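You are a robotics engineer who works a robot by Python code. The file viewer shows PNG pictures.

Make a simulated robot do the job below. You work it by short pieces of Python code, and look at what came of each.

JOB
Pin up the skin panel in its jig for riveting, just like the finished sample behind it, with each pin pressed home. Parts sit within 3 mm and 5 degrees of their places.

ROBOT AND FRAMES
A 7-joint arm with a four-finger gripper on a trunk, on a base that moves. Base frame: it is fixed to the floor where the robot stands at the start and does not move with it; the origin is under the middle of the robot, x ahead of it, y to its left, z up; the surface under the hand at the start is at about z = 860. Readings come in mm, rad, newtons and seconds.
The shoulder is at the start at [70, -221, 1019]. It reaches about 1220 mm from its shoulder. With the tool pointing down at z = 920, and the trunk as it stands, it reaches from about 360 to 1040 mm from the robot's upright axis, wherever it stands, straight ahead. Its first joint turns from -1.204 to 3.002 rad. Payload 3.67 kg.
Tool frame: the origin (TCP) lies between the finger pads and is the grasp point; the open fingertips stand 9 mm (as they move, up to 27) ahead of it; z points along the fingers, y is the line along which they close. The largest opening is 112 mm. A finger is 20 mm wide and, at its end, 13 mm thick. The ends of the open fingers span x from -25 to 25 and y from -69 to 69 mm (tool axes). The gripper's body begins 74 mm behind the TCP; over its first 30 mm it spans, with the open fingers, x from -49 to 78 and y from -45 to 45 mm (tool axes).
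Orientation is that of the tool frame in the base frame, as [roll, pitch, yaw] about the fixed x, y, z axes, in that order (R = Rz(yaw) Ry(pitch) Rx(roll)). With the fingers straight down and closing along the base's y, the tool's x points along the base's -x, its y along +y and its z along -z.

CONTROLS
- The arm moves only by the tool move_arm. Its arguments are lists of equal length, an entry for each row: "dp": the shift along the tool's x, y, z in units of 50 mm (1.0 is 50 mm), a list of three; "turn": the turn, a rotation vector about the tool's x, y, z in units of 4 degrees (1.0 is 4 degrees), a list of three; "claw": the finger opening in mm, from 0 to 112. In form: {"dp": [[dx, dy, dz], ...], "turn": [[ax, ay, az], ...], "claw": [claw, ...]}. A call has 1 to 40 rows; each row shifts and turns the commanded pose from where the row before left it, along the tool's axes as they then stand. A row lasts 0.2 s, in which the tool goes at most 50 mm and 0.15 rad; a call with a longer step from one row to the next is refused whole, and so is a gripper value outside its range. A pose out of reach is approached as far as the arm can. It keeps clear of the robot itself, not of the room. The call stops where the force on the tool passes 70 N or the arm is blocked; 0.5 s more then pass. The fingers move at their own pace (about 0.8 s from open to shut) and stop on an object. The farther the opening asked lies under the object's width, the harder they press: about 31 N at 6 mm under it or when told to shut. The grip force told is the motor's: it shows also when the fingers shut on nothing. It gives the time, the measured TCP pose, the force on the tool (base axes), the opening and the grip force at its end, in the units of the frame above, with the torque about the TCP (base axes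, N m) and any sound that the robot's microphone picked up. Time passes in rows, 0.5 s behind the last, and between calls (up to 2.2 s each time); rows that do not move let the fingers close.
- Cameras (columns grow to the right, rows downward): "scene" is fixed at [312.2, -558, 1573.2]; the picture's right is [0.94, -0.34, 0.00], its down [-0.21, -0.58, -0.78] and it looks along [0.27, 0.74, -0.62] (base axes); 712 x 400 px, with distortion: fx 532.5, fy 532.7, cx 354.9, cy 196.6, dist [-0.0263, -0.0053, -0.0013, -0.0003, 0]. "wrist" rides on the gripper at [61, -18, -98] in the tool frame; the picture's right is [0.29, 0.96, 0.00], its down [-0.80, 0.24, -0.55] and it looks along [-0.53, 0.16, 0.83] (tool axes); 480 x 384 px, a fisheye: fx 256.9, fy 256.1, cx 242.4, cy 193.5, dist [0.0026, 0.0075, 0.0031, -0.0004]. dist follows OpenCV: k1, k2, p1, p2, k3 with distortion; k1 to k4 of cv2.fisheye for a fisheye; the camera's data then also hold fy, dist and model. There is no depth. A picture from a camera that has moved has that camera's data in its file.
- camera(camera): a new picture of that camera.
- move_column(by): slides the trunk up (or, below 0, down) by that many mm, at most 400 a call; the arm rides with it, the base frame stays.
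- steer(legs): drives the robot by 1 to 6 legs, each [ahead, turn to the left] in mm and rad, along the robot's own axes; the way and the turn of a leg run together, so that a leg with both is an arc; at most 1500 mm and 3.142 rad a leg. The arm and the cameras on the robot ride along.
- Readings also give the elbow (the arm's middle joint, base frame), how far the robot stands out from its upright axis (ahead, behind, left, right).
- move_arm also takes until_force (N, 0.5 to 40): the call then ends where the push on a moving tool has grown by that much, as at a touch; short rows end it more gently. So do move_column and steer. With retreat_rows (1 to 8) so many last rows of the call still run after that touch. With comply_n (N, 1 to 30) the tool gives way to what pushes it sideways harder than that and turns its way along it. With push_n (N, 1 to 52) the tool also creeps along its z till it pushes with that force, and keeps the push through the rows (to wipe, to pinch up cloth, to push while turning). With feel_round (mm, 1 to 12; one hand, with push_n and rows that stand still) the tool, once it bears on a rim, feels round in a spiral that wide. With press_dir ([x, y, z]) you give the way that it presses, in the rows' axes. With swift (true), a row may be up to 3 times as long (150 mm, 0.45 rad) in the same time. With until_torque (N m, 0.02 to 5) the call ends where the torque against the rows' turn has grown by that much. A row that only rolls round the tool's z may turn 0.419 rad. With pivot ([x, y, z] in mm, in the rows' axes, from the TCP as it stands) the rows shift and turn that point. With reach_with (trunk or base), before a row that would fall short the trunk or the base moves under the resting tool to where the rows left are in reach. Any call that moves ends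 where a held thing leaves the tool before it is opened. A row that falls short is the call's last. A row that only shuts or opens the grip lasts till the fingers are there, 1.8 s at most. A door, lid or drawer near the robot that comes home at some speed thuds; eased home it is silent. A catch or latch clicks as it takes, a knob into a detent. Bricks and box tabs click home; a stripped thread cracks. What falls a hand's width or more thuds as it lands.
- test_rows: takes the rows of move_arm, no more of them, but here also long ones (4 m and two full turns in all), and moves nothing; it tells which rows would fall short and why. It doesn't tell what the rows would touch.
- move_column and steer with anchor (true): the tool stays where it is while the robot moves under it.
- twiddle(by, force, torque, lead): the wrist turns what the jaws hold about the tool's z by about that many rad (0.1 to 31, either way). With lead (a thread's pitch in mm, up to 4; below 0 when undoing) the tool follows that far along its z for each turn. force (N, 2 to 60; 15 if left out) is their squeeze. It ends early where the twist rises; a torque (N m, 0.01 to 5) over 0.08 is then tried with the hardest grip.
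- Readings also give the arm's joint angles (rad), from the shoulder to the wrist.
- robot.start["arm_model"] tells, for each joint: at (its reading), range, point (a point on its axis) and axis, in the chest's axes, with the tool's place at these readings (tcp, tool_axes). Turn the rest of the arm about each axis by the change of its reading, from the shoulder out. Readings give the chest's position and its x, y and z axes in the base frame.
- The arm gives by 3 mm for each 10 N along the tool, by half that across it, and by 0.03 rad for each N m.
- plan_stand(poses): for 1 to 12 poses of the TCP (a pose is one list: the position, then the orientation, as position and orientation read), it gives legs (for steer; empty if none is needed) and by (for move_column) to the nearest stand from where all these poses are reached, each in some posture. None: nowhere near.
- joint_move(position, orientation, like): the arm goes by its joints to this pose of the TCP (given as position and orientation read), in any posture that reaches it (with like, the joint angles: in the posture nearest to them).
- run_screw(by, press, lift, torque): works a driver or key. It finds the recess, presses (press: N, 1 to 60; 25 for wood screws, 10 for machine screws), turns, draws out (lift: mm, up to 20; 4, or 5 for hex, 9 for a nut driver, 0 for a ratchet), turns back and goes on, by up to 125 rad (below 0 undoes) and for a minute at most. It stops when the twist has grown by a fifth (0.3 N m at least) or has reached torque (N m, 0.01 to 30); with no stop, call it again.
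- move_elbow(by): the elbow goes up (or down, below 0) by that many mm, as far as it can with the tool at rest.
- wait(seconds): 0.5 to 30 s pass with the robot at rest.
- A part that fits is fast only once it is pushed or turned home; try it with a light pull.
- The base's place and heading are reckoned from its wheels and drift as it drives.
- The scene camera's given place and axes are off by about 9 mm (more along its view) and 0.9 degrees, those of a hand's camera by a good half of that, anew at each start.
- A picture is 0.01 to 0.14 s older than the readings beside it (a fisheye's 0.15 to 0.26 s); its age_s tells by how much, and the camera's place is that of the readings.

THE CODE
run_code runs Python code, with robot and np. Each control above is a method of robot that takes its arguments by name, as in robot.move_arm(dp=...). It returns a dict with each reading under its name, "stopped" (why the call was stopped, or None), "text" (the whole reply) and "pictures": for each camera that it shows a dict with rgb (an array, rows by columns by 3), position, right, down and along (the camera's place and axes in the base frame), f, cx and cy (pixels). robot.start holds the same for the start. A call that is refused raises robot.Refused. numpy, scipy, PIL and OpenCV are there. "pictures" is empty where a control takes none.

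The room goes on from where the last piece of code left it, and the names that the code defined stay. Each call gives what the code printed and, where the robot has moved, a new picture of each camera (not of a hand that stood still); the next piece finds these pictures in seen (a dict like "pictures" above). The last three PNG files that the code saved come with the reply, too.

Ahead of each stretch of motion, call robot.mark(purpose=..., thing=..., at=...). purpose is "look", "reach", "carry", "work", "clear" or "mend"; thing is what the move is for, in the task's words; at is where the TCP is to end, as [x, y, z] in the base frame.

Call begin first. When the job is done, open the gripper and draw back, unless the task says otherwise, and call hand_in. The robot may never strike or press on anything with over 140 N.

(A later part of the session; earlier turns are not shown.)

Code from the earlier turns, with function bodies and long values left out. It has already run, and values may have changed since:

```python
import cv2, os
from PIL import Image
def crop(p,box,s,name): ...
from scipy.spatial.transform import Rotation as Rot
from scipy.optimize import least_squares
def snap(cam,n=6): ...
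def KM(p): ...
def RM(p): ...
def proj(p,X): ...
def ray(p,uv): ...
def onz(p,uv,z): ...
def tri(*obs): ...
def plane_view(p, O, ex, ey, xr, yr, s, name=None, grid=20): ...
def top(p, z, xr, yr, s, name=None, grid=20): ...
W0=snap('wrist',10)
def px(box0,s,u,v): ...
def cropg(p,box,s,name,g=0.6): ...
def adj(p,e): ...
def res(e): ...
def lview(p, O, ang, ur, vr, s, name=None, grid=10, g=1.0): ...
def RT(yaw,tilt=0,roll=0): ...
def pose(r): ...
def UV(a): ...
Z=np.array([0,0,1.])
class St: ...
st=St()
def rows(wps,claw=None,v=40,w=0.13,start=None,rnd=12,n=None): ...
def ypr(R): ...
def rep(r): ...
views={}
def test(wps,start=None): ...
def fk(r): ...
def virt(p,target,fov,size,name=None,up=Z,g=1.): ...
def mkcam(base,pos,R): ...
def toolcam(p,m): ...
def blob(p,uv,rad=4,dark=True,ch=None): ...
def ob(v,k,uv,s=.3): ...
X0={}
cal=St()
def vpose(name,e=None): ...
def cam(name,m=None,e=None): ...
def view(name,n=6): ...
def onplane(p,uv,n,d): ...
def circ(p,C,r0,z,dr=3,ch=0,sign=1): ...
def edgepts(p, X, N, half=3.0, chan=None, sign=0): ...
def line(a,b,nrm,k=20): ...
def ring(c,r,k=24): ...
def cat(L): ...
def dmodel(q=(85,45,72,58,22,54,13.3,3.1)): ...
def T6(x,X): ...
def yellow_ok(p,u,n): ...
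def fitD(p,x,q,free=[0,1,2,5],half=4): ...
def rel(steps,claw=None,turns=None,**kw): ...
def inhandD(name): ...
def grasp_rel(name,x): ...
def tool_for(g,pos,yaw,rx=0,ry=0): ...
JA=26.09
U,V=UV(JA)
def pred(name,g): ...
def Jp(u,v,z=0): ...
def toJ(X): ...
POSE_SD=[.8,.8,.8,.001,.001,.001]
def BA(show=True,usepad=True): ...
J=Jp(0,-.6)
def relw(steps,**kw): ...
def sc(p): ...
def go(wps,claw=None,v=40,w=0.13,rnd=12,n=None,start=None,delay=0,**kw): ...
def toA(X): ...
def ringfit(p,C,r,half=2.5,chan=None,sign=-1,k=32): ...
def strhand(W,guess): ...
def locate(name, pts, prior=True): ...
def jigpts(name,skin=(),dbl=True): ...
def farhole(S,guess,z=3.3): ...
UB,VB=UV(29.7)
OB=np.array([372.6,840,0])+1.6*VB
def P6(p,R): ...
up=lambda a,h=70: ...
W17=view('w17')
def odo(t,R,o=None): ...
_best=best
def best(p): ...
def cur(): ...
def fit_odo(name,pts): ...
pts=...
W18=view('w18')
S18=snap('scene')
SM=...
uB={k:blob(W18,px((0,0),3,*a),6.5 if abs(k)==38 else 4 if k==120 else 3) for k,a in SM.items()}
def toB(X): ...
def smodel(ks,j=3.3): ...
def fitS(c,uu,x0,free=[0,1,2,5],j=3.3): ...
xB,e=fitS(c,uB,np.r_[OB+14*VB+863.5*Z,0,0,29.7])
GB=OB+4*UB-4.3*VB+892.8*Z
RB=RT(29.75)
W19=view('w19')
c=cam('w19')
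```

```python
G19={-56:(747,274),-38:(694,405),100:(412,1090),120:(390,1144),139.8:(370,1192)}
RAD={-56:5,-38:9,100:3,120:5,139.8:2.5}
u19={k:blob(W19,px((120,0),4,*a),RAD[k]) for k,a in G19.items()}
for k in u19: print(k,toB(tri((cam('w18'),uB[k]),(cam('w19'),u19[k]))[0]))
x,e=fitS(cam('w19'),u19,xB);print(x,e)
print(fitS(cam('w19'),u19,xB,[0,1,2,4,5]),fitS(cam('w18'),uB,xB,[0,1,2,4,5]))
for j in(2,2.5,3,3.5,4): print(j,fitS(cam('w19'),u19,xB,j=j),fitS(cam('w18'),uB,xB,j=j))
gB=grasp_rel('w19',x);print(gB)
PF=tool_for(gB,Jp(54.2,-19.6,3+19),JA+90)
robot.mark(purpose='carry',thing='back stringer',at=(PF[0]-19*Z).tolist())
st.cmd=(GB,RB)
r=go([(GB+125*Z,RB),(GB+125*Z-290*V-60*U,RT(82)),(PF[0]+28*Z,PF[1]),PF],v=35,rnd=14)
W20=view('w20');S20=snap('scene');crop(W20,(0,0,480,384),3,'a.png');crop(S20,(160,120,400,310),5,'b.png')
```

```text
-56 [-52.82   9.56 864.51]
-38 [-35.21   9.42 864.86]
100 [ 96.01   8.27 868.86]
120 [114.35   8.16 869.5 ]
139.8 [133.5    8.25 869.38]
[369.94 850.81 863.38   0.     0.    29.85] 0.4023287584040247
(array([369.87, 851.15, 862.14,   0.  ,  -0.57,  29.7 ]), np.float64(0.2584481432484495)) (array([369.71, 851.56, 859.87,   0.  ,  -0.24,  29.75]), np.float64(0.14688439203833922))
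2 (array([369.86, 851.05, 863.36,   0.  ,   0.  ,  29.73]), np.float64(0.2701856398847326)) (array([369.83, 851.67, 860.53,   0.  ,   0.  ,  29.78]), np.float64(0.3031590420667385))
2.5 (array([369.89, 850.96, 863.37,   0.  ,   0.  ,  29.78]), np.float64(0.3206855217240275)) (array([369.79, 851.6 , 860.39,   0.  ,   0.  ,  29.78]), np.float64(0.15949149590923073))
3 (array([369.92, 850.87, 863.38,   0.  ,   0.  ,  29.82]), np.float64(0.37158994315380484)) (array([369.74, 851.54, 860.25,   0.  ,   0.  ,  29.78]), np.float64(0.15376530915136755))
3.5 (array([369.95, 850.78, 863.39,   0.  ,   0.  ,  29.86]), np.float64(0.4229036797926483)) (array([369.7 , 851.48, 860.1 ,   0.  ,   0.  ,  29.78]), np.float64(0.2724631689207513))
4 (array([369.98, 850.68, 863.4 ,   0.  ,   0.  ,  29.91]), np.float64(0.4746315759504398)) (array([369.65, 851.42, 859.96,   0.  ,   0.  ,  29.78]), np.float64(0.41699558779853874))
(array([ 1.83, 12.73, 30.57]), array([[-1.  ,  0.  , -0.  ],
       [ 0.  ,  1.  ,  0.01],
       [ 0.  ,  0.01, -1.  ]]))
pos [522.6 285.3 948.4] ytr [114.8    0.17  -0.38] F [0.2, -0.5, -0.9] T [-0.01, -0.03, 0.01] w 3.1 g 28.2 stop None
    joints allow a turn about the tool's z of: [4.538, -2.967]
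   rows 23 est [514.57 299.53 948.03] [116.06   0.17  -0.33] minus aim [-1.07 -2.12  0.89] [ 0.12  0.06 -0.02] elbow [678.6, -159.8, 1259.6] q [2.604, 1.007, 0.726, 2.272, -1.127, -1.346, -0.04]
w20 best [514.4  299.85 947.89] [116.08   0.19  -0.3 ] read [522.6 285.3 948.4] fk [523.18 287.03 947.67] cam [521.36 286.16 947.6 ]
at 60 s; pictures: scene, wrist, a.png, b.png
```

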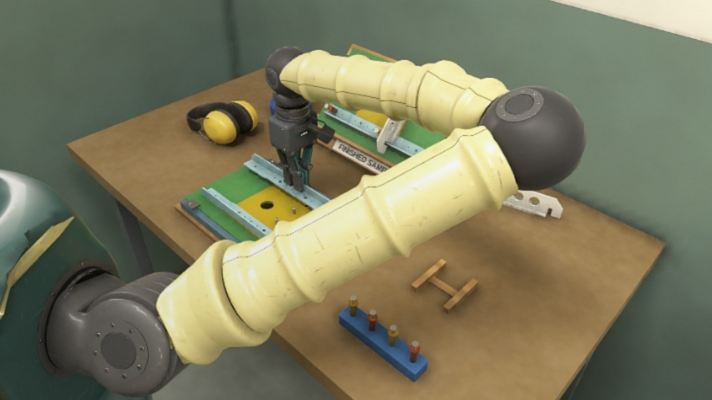

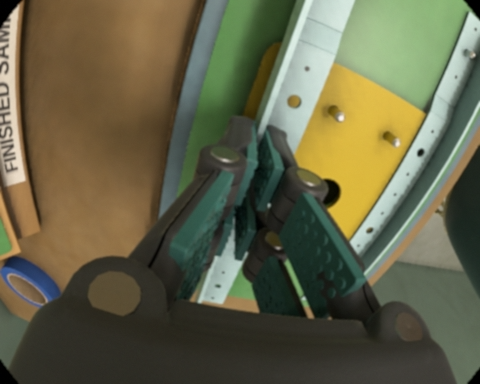

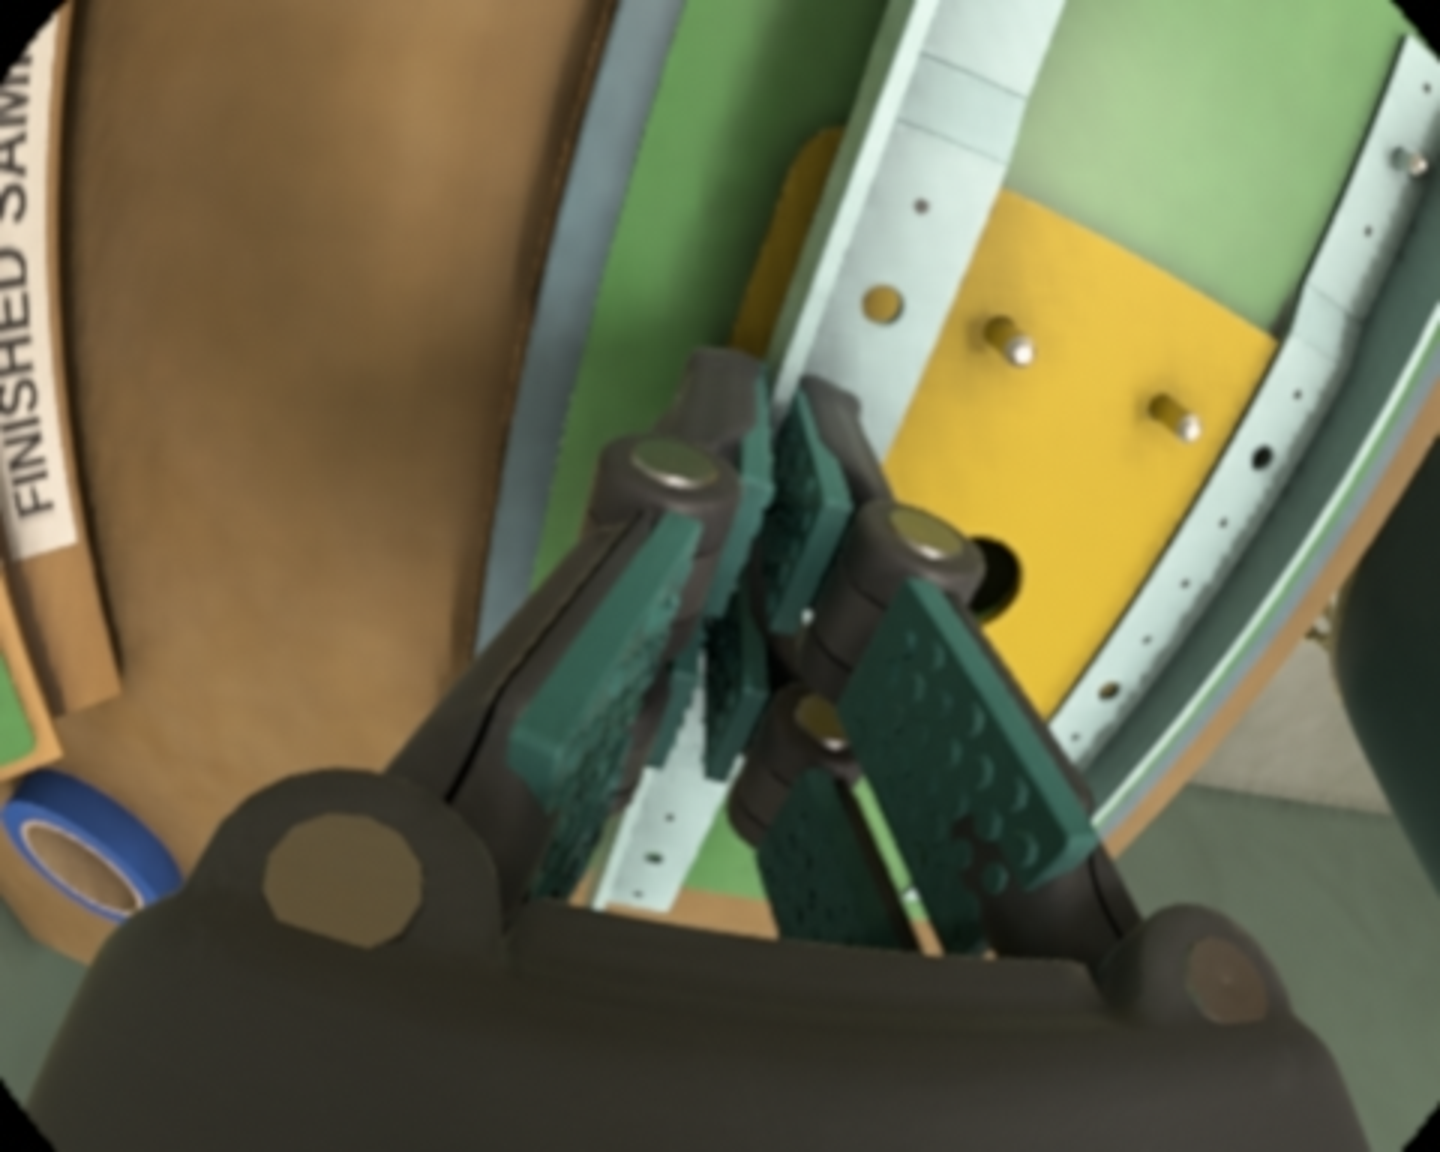

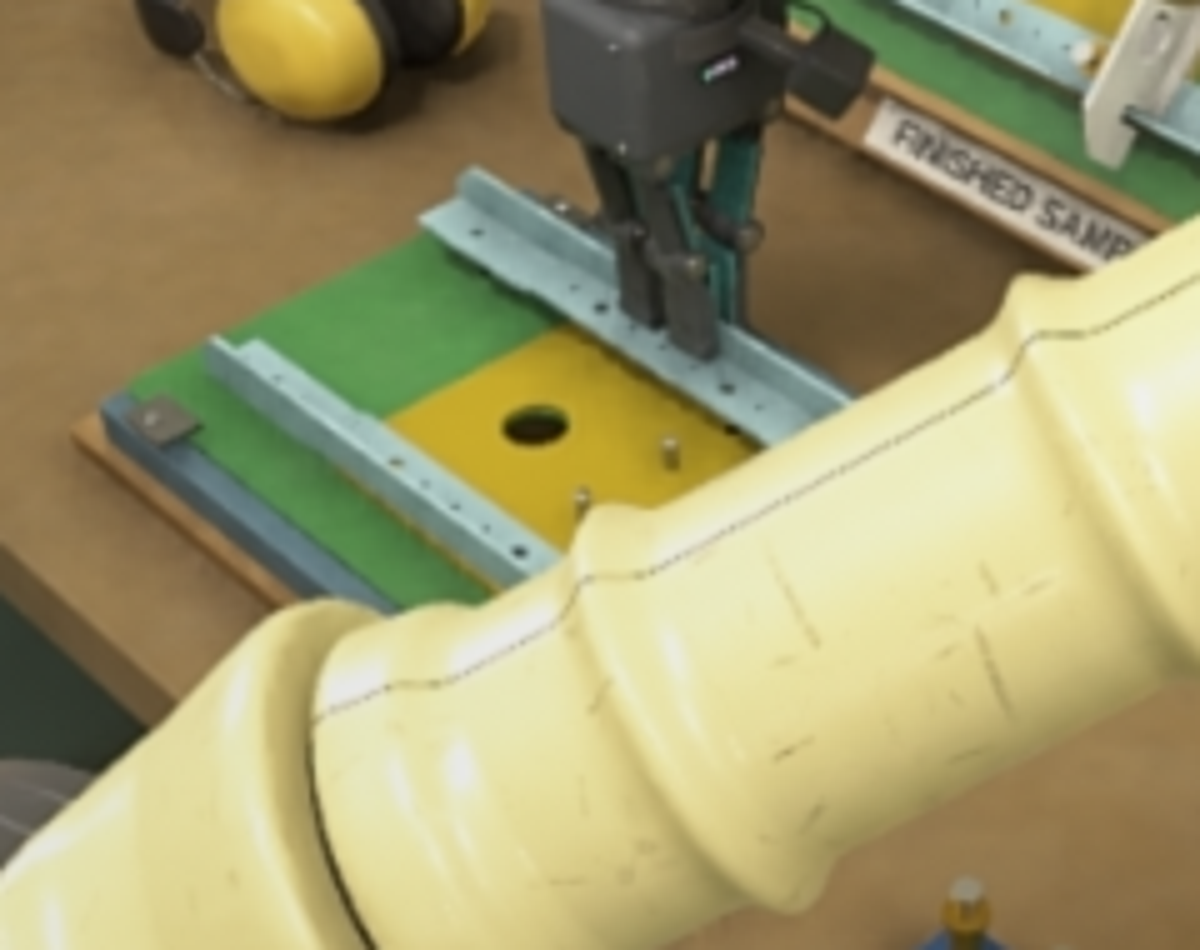

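```python
ZS=894.35; J[2]=ZS
KX={-139.8:-139.7,-120:-120,-100:-100.1,-56:-55.9,-38:-38,-19:-19,0:0,19:19,38:38,56:55.9,100:100.1,120:120,139.8:139.7}
def smodel(ks,j=2.9): return np.array([[KX[k],0,j if abs(k)<70 else 0] for k in ks],float)
xA=np.r_[Jp(-53.9,-19.6,3),0,0,JA+90]
def frontpts(name,ks):
    c=cam(name);X=T6(xA,smodel(ks));return [(a,blob(views[name],blob(views[name],proj(c,a),4.5),3),.3) for a in X]
def measureB(name,S):
    W=views[name]
    pts=frontpts(name,[-100,-56,-19,0,19,56])
    c=cam(name)
    for u in(22,-22):
        X=Jp(u,-57.6,16.3);pts.append((X,blob(W,proj(c,X),6,dark=False,ch=2),.6))
    locate(name,pts)
    uw={k:blob(W,u19[k],RAD[k],ch=2) for k in u19};print({k:uw[k]-u19[k] for k in uw})
    x0=pred(name,gB);cs=cam('S');us={k:blob(S,blob(S,proj(cs,T6(x0,smodel([k])))[0],3.5,ch=2),2.5,ch=2) for k in(-38,38,120)}
    ua={k:blob(S,proj(cs,T6(xA,smodel([k])))[0],2.2,ch=2) for k in(-38,38)};print('front in scene',[toJ(onz(cs,u,ZS+5.9)) for u in ua.values()])
    def f(y):
        x=np.r_[y[:3],0,y[3:]]
        return np.r_[((proj(cam(name),T6(x,smodel(list(uw))))-list(uw.values()))/np.array([.3,.6,.3,.6,.3])[:,None]).ravel(),((proj(cs,T6(x,smodel(list(us))))-list(us.values()))/.25).ravel()]
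    s=least_squares(f,x0[[0,1,2,4,5]]);x=np.r_[s.x[:3],0,s.x[3:]]
    print('res',s.fun);print('pred',toJ(T6(x0,smodel([120,-38,-120]))).ravel(),'\nfit',toJ(T6(x,smodel([120,-38,-120]))).ravel(),x[4],x[5]-JA-90);return x
xB=measureB('w20',S20);print(toJ(X0['dowFL']),toJ(X0['jhF2']),toJ(X0['jhF1']))
lview(cam('w20'),Jp(0,0,5.9),JA,(-80,110),(-150,130),4.5,'a.png',10);
```

```text
w20 corr [ 0.76  0.81 -1.15] [ 0.   -0.03  0.01] res [0.4  0.21 0.07 0.18 0.19 0.23 0.77 0.84]
{-56: array([0.34, 0.16]), -38: array([0.34, 0.73]), 100: array([ 0.19, -0.01]), 120: array([ 0.54, -0.17]), 139.8: array([ 0.2 , -0.05])}
front in scene [array([-53.09, -57.32,   5.9 ]), array([-53.8 ,  18.58,   5.9 ])]
res [ 0.04  0.51 -0.29  0.89  0.48  1.04 -0.56  0.45  0.62 -0.11  0.56  0.5   2.21  0.7   2.34  1.24]
pred [  53.33   99.79   22.18   53.37  -58.22   24.68   53.39 -140.21   21.57] 
fit [  53.02   99.83   22.21   53.16  -58.17   25.13   53.23 -140.17   22.25] 0.008525884489191515 0.051373726346312765
[ 54.02 100.68   9.7 ] [ 54.29 -57.72  -0.01] [  54.25 -139.58   -0.06]
at 60 s; pictures: a.png
```

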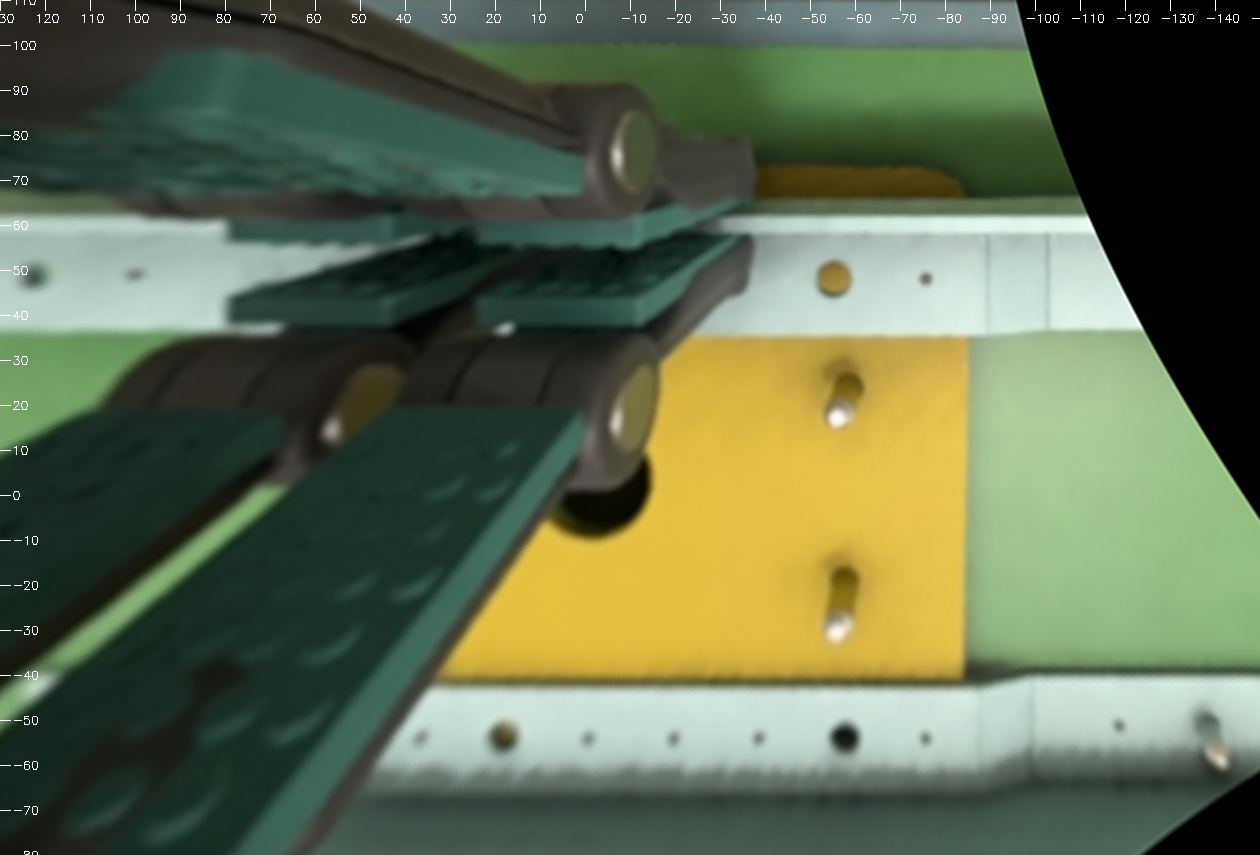

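```python
gB=grasp_rel('w20',xB)
r=relw([.9*U+.4*V-2*Z,-3*Z,-2.5*Z]+[-1.5*Z]*9,until_force=10)
W21=view('w21');S21=snap('scene')
xB=measureB('w21',S21)
lview(cam('w21'),Jp(0,0,5.9),JA,(-80,110),(-150,130),4.5,'a.png',10);crop(S21,(230,145,340,235),10,'b.png')
```

```text
pos [523.8 288.3 928.1] ytr [114.74  -0.06  -0.15] F [3.6, -2.2, 3.2] T [0.19, 0.09, -0.01] w 3.1 g 28.0 stop None
    joints allow a turn about the tool's z of: [4.538, -2.967]
   est [515.61 301.94 928.43] [116.05  -0.02  -0.13]
w21 best [516.28 302.06 928.59] [116.    -0.04  -0.14] read [523.8 288.3 928.1] fk [524.17 288.8  928.76] cam [524.95 287.91 928.91]
w21 corr [ 0.07  0.26 -0.18] [0.06 0.01 0.04] res [4.8  0.14 0.18 0.09 0.15 0.23 0.35 0.93]
{-56: array([0.39, 0.15]), -38: array([0.39, 0.54]), 100: array([ 0.19, -0.01]), 120: array([-0.3 ,  0.76]), 139.8: array([ 0.12, -0.05])}
front in scene [array([-53.1 , -57.33,   5.9 ]), array([-53.78,  18.57,   5.9 ])]
res [-0.01  0.09 -0.27  0.69  0.12  0.79  0.59 -1.08  0.24  0.19 -0.27  0.47  1.17 -0.08  1.57  0.45]
pred [  55.01  100.72    3.5    54.99  -57.27    6.88   54.99 -139.28    4.22] 
fit [  55.15  100.69    3.56   54.84  -57.32    6.21   54.67 -139.31    3.18] -0.09143244485666675 -0.11455188232207547
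at 63 s; pictures: scene, wrist, a.png, b.png
```

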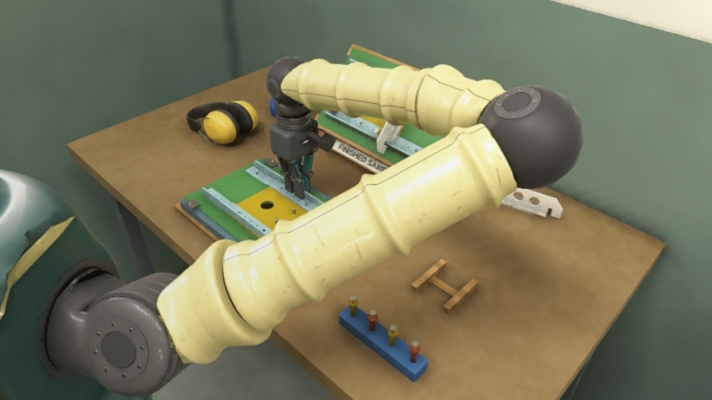

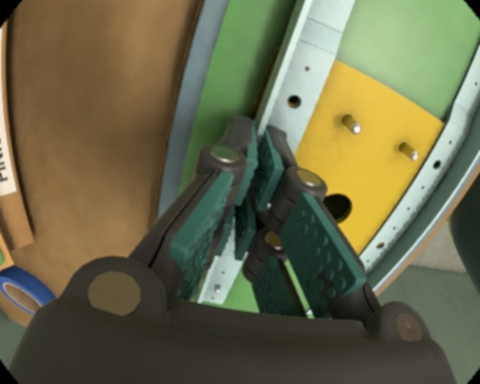

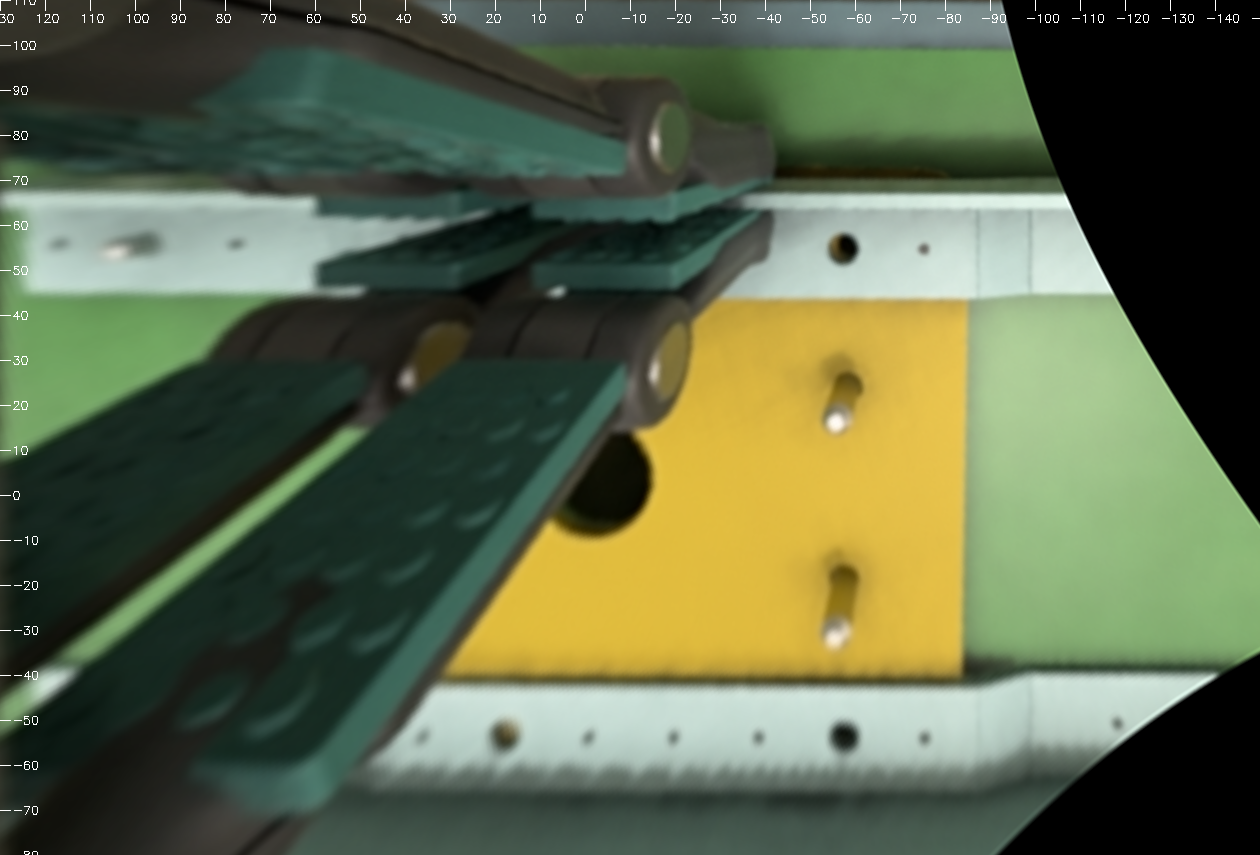

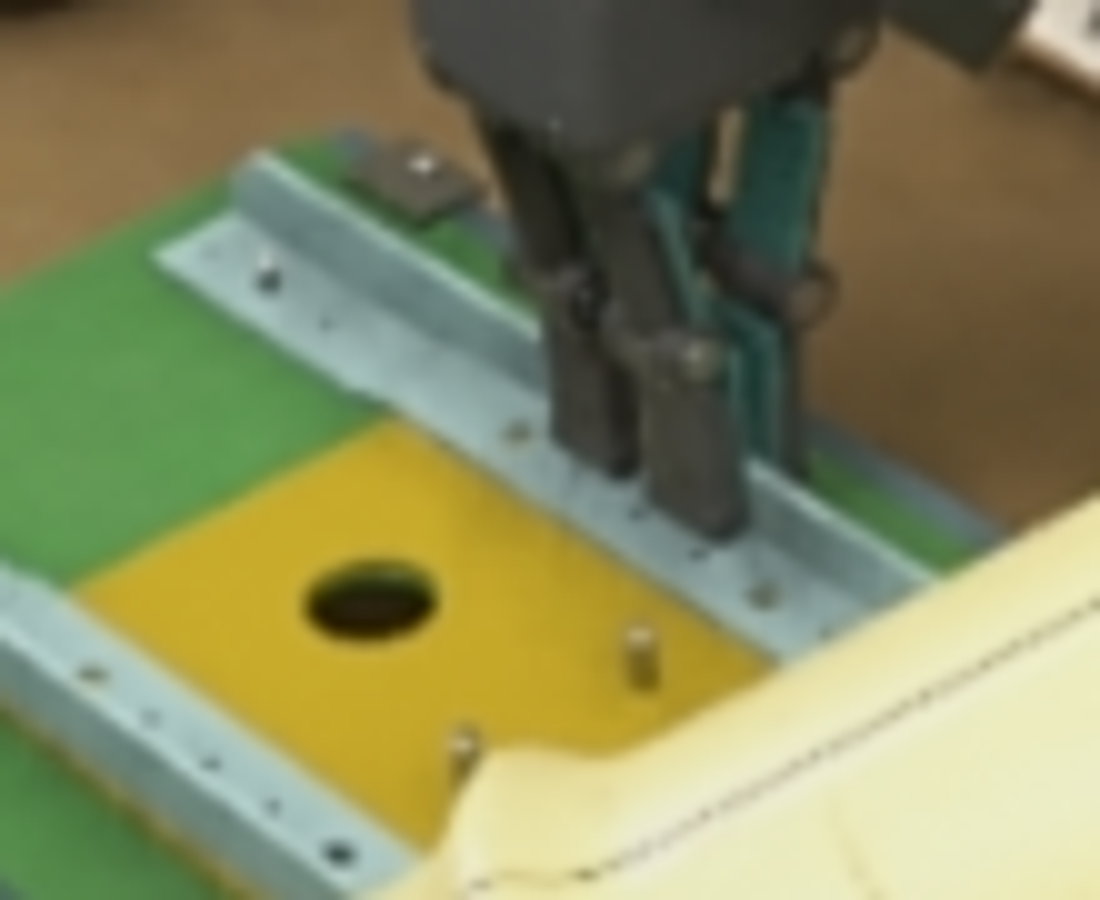

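```python
robot.mark(purpose='clear',thing='back stringer',at=(st.cmd[0]+40*Z).tolist())
r=rel([[.5,0,-.4],[0,0,0]],claw=[0,16])
W22=view('w22');locate('w22',frontpts('w22',[-56,-19,0,19,56]))
print(toJ(onz(cam('w22'),blob(W22,blob(W22,u19[-56],7),5),ZS+5.9)))
def side(p,C,xr,zr,s,g=.8,ex=None):
    d=np.array(C,float)-p['position'];d[2]=0;d/=np.linalg.norm(d);ex=np.cross(d,Z) if ex is None else ex
    im=plane_view(p,[C[0],C[1],0],ex,-Z,xr,(-zr[1],-zr[0]),s);im=(255*(im/255.)**g).astype(np.uint8)
    for z in range(int(np.ceil(zr[0]/5))*5,zr[1],5):
        r=int((zr[1]-z)*s);cv2.line(im,(0,r),(10,r),(255,255,255),1);cv2.putText(im,str(z),(12,r+4),0,.4,(255,255,255),1)
    for x in range(int(np.ceil(xr[0]/10))*10,xr[1],10):
        c=int((x-xr[0])*s);cv2.line(im,(c,0),(c,10),(255,255,255),1);cv2.putText(im,str(x),(c-8,22),0,.4,(255,255,255),1)
    return im
Image.fromarray(np.hstack([side(p,X0[k],(-15,15),(855,930),10) for p,k in((cam('w2'),'pin2'),(cam('w4'),'pin2'),(cam('w12'),'pin1'),(sc(S21),'pin2'))])).save('a.png')
RC=(X0['ribh1']+X0['ribh3'])/2;aR=np.degrees(np.arctan2(*(X0['ribcL']-X0['ribcR'])[[1,0]]));print(RC,aR);UR,VR=UV(aR-90)
Image.fromarray(np.vstack([side(p,RC,(-105,105),(850,920),6,1.3,-VR) for p in(cam('w11'),sc(S18))])).save('b.png')
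```

```text
pos [523.3 288.5 926.9] ytr [114.63  -0.06  -0.15] F [1.5, 1.1, 4.7] T [-0.02, 0.04, 0.03] w 15.3 g 0.1 stop None
    joints allow a turn about the tool's z of: [4.538, -2.967]
   est [514.98 301.74 927.21] [115.93  -0.03  -0.17]
w22 best [515.08 301.71 927.8 ] [115.94  -0.06  -0.15] read [523.3 288.5 926.9] fk [523.4  288.23 927.52] cam [522.6  287.31 928.99]
w22 corr [ 0.82  0.77 -0.55] [0.04 0.01 0.03] res [0.31 0.2  0.2  0.15 2.74]
[ 53.17 -75.45   5.9 ]
[953.67 154.52 889.62] 129.21918746508447
at 64 s; pictures: scene, wrist, a.png, b.png
```

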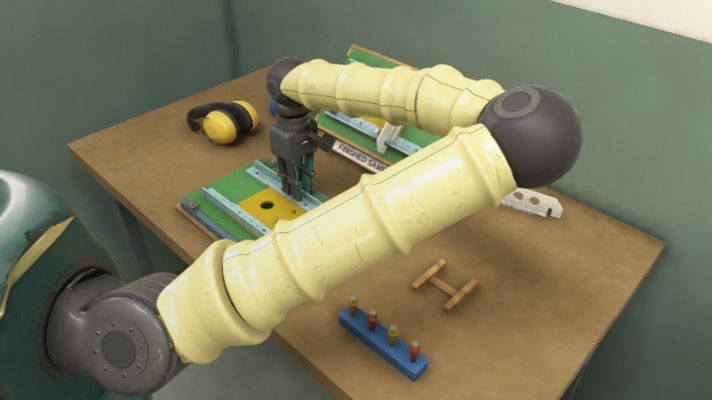

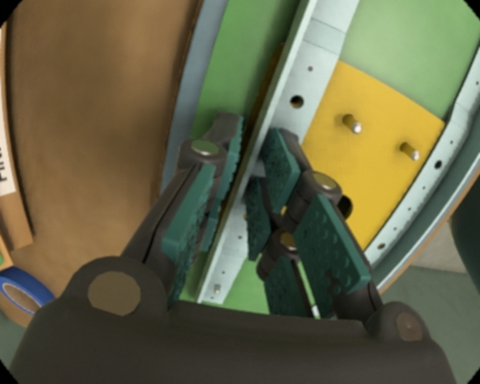

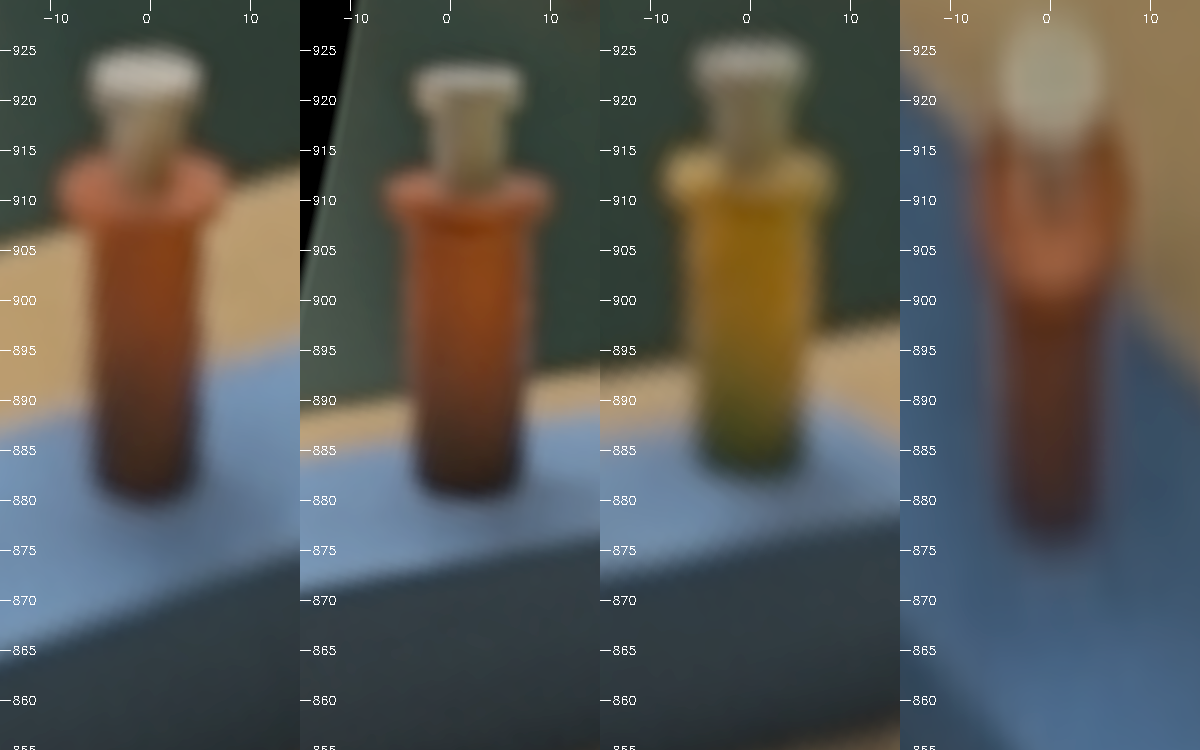

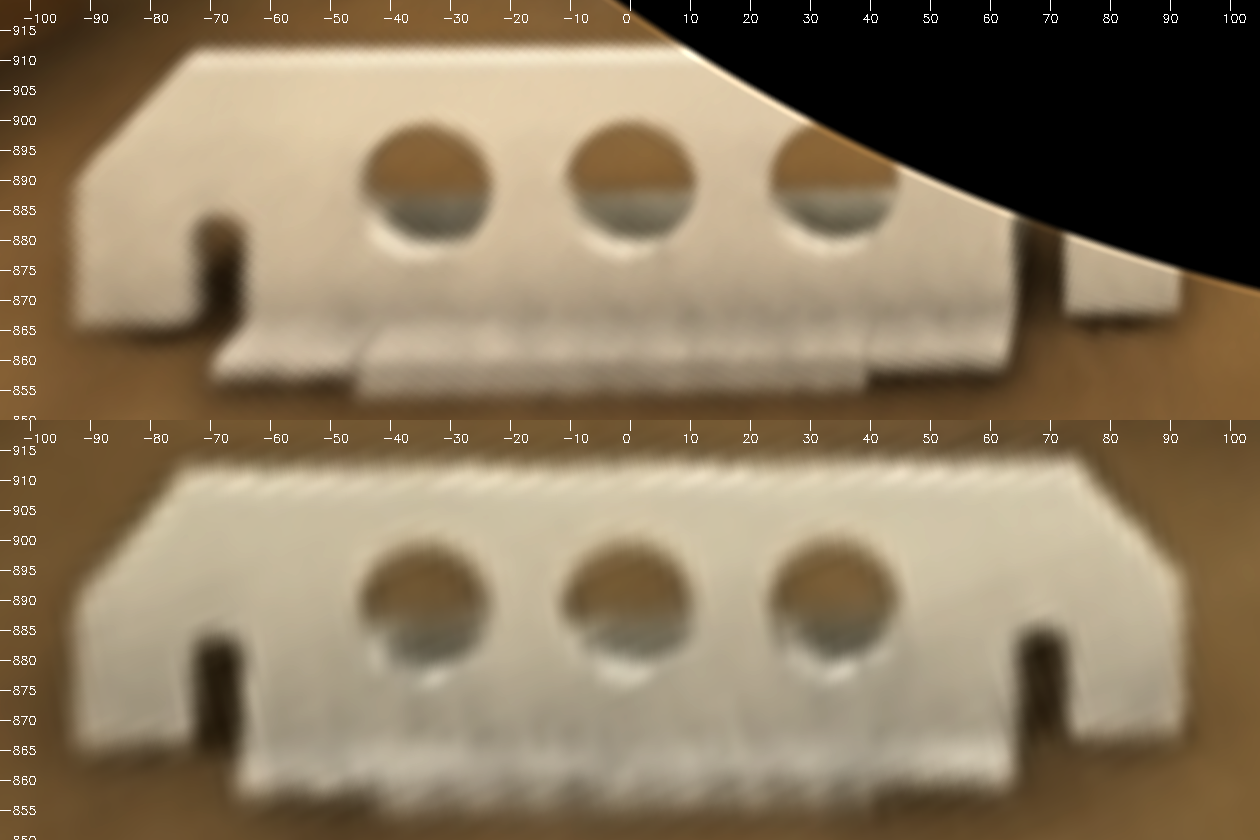

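```python
pts=frontpts('w22',[-56,-19,0,19])
for u in(22,-22):
    X=Jp(u,-57.6,16.3);pts.append((X,blob(W22,proj(cam('w22'),X),6,dark=False,ch=2),.6))
locate('w22',pts)
c=cam('w22');uh=blob(W21,u19[-56],5,ch=2)
print('now',toJ(onz(c,blob(W22,blob(W22,u19[-56],7),5),ZS+5.9)),'if pinched',toJ(onz(c,uh,ZS+5.9)),toJ(vpose('w22')[0]),toJ(vpose('w21')[0]))
Image.fromarray(np.hstack([lview(cam(v),Jp(0,0,3),JA,(-62,66),(-72,-44),9,None,5,.6) for v in('w20','w21','w22')])).save('a.png')
Image.fromarray(np.hstack([lview(cam(v),Jp(54,-57.6,3),JA,(-7,7),(-7,7),40,None,1,.45) for v in('w21','w22')])).save('b.png')
```

```text
w22 corr [ 0.57  0.78 -0.82] [ 0.01 -0.02  0.01] res [0.37 0.16 0.1  0.06 0.55 1.01]
now [ 53.01 -75.35   5.9 ] if pinched [ 54.44 -74.8    5.9 ] [ 67.48 -17.05  32.63] [ 68.03 -17.51  34.05]
at 64 s; pictures: a.png, b.png
```

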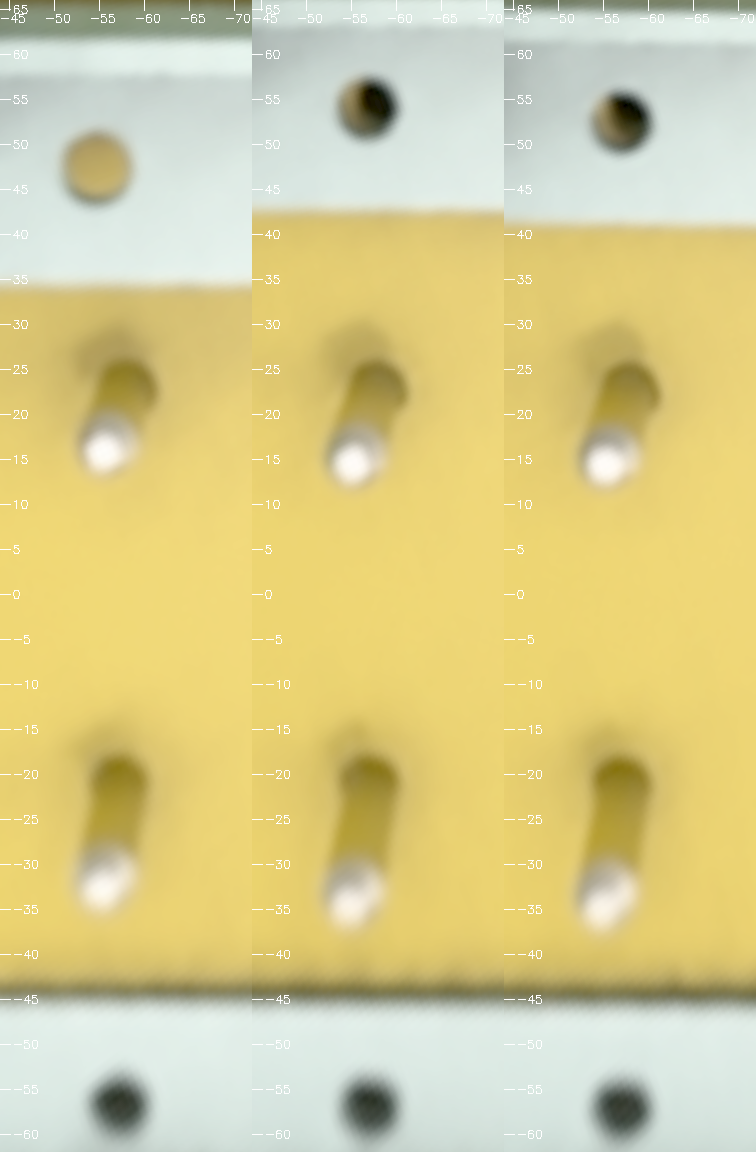

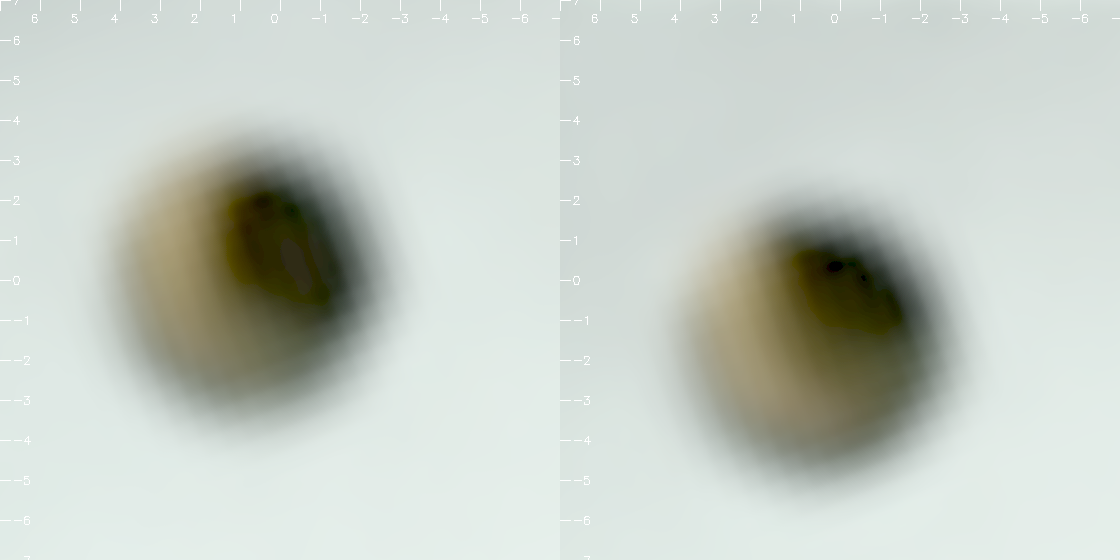

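```python
robot.mark(purpose='mend',thing='back stringer',at=(st.cmd[0]+3*Z).tolist())
r=relw([3.6*Z+.2*U,0*Z,0*Z],claw=[16,0,0])
r=rel([[0,0,0]],claw=16)
W23=view('w23')
def locjig(name,ks=(-56,-19,0,19)):
    pts=frontpts(name,list(ks))
    for u in(22,-22):
        X=Jp(u,-57.6,16.3);pts.append((X,blob(views[name],proj(cam(name),X),6,dark=False,ch=2),.6))
    return locate(name,pts)
locjig('w23');c=cam('w23')
print('now',toJ(onz(c,blob(W23,blob(W23,u19[-56],7),5),ZS+5.9)))
Image.fromarray(np.hstack([lview(cam(v),Jp(54,-57.6,3),JA,(-7,7),(-7,7),40,None,1,.45) for v in('w21','w23')])).save('b.png')
t,R=st.cmd
test([(t+50*Z,R),(np.array([600,60,1000]),RT(116))])
```

```text
pos [526.  287.7 931.6] ytr [114.63   0.06  -0.15] F [1.0, -0.1, -0.9] T [-0.02, 0.01, 0.01] w 3.0 g 27.7 stop None
    mean force: [0.3, -0.04, -0.28]
    joints allow a turn about the tool's z of: [4.538, -2.967]
   est [517.29 301.34 930.94] [115.92   0.11  -0.21]
pos [525.5 287.9 931.3] ytr [114.63   0.06  -0.21] F [0.3, -0.4, 0.9] T [0.01, 0.01, -0.01] w 16.0 g 0.0 stop None
    mean force: [0.09, -0.5, -0.06]
    joints allow a turn about the tool's z of: [4.538, -2.967]
   est [516.41 301.36 930.73] [116.01   0.07  -0.22]
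w23 best [516.   301.34 930.74] [115.99   0.06  -0.25] read [525.5 287.9 931.3] fk [524.03 287.99 930.16] cam [522.51 286.98 930.75]
w23 corr [ 0.39  0.54 -1.17] [ 0.01 -0.02 -0.  ] res [0.25 0.08 0.07 0.24 0.61 0.69]
now [ 54.95 -75.18   5.9 ]
every row is in reach
at 65 s; pictures: scene, wrist, b.png
```

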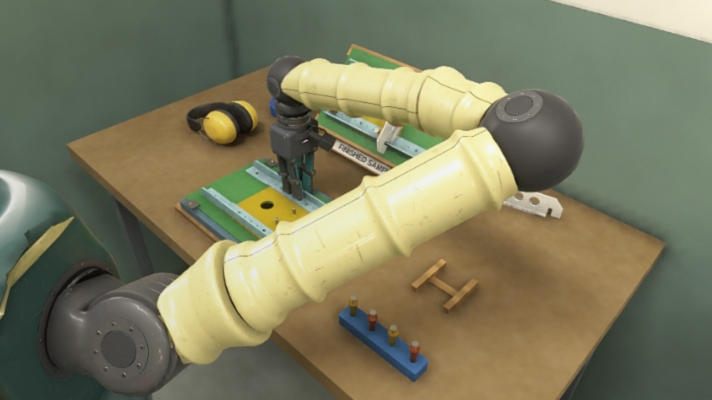

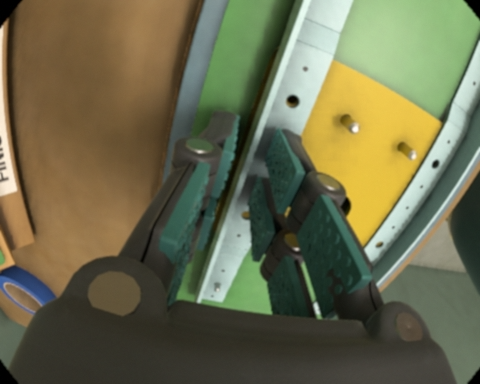

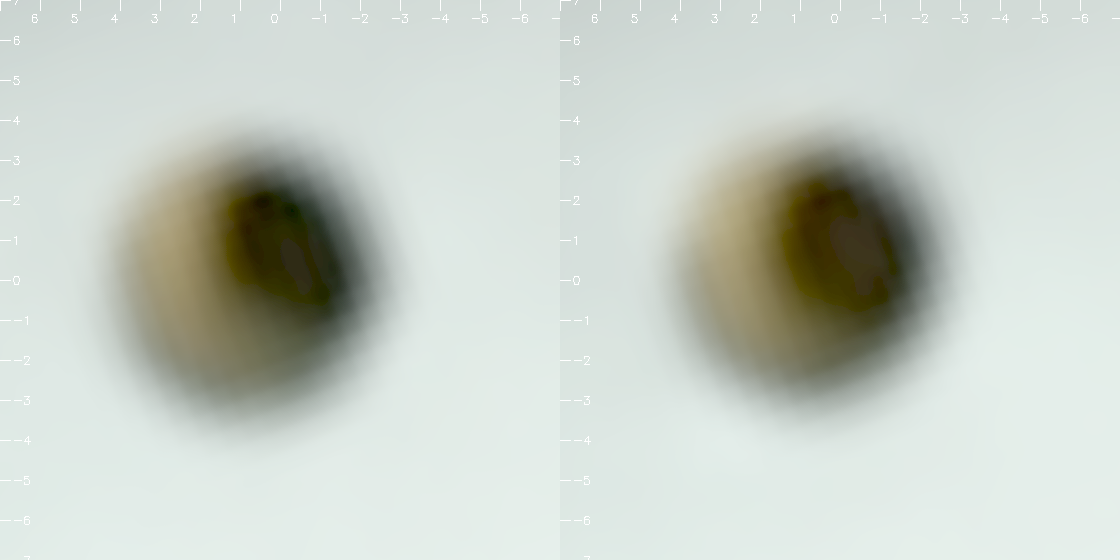

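```python
for v in views:
    u=proj(cam(v),[[312,-558,0],[312,-558,600],[440,-560,0],[600,-700,600],[600,-600,1200]]);ok=(u[:,0]>0)&(u[:,0]<480)&(u[:,1]>0)&(u[:,1]<384)
    if ok.any(): print(v,np.where(ok)[0],u[ok].ravel())
cropg(W0,(0,0,240,384),3,'a.png',.7)
print(robot.plan_stand(poses=[P6(*a) for a in[([954,155,915],RT(129)),(Jp(0,-72,60),RT(206)),([575,-131,929],RT(116)),([520,-18,929],RT(116)),(Jp(-54,100,50),RT(116)),(Jp(-54,-40,56),RT(116))]])['text'])
```

```text
w0 [3] [ 7.87 20.93]
w11 [0 2] [415.54  51.36 400.02  28.34]
w12 [0 2] [421.19  51.95 405.5   28.05]
legs: []
by: -100.0
at 65 s; pictures: scene, wrist, a.png
```

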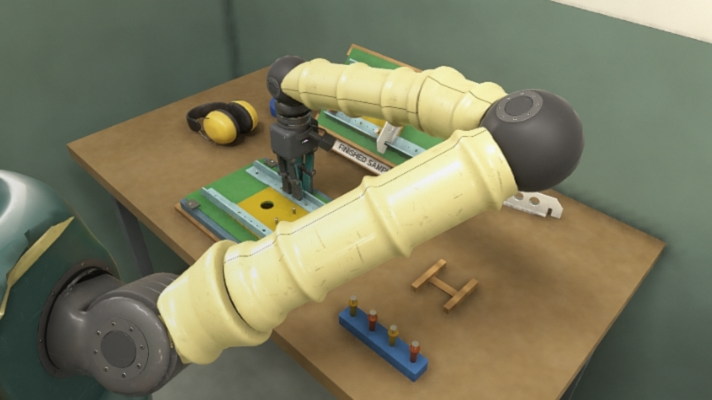

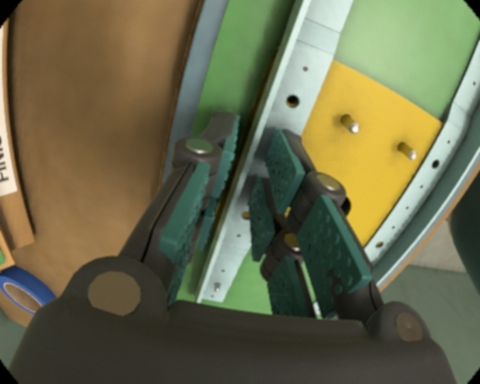

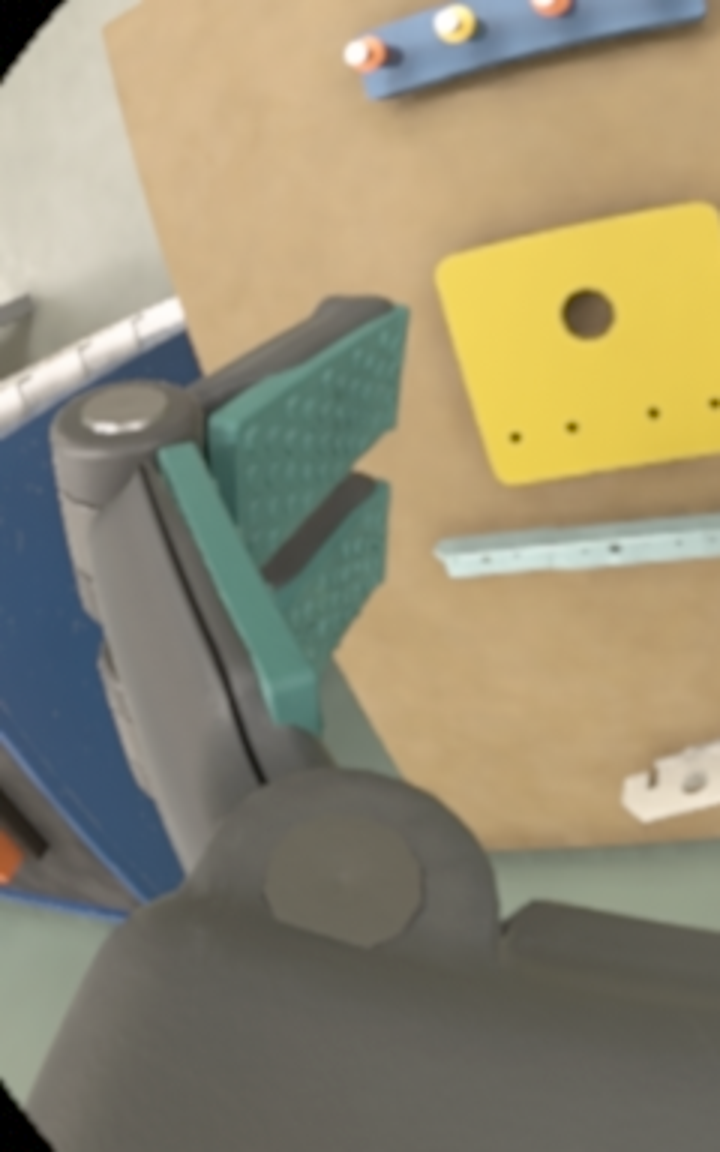

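```python
t,R=st.cmd
robot.mark(purpose='clear',thing='back stringer',at=(t+70*Z).tolist())
r=go([(t+40*Z,R),(t+70*Z-25*U,R)],claw=28,delay=2,v=30)
W24=view('w24');S24=snap('scene')
robot.mark(purpose='reach',thing='first copper pin',at=[538.5,-55.3,929])
r=robot.steer(legs=[[0,-0.62]]);st.r=r;rep(r);print(r['robot x, y, heading'],r['elbow'],r['joint angles']);st.cmd=cur();print(st.cmd[0])
W25=view('w25');crop(W25,(0,0,480,384),3,'a.png');crop(S24,(160,140,400,310),5,'b.png')
```

```text
pos [503.5 278.4 999.6] ytr [114.63   0.11  -0.26] F [0.6, -0.6, -0.3] T [0.01, 0.02, 0.0] w 27.9 g 0.1 stop None
    joints allow a turn about the tool's z of: [3.142, -2.967]
   rows 5 est [495.26 291.52 999.96] [115.97   0.15  -0.29] minus aim [ 1.31  1.16 -0.77] [ 0.04  0.09 -0.04] elbow [663.8, -173.0, 1278.6] q [2.674, 0.998, 0.78, 2.269, -1.031, -1.415, -0.03]
w24 best [495.86 291.9  999.95] [115.96   0.13  -0.24] read [503.5 278.4 999.6] fk [ 503.32  278.77 1000.32] cam [504.19 278.71 999.92]
pos [573.4 -55.4 999.9] ytr [80.31  0.23 -0.26] F [0.0, -0.2, -0.3] T [0.03, -0.01, 0.02] w 27.9 g 0.1 stop None
[-1.3, -0.6, 0.372] [447.9, -516.3, 1273.3] [2.676, 0.997, 0.778, 2.269, -1.031, -1.414, -0.031]
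[ 571.62  -40.62 1000.72]
w25 best [ 572.24  -40.98 1000.71] [81.6   0.2  -0.25] read [573.4 -55.4 999.9] fk [ 571.4   -54.93 1001.54] cam [ 572.84  -56.48 1000.69]
at 69 s; pictures: scene, wrist, a.png, b.png
```

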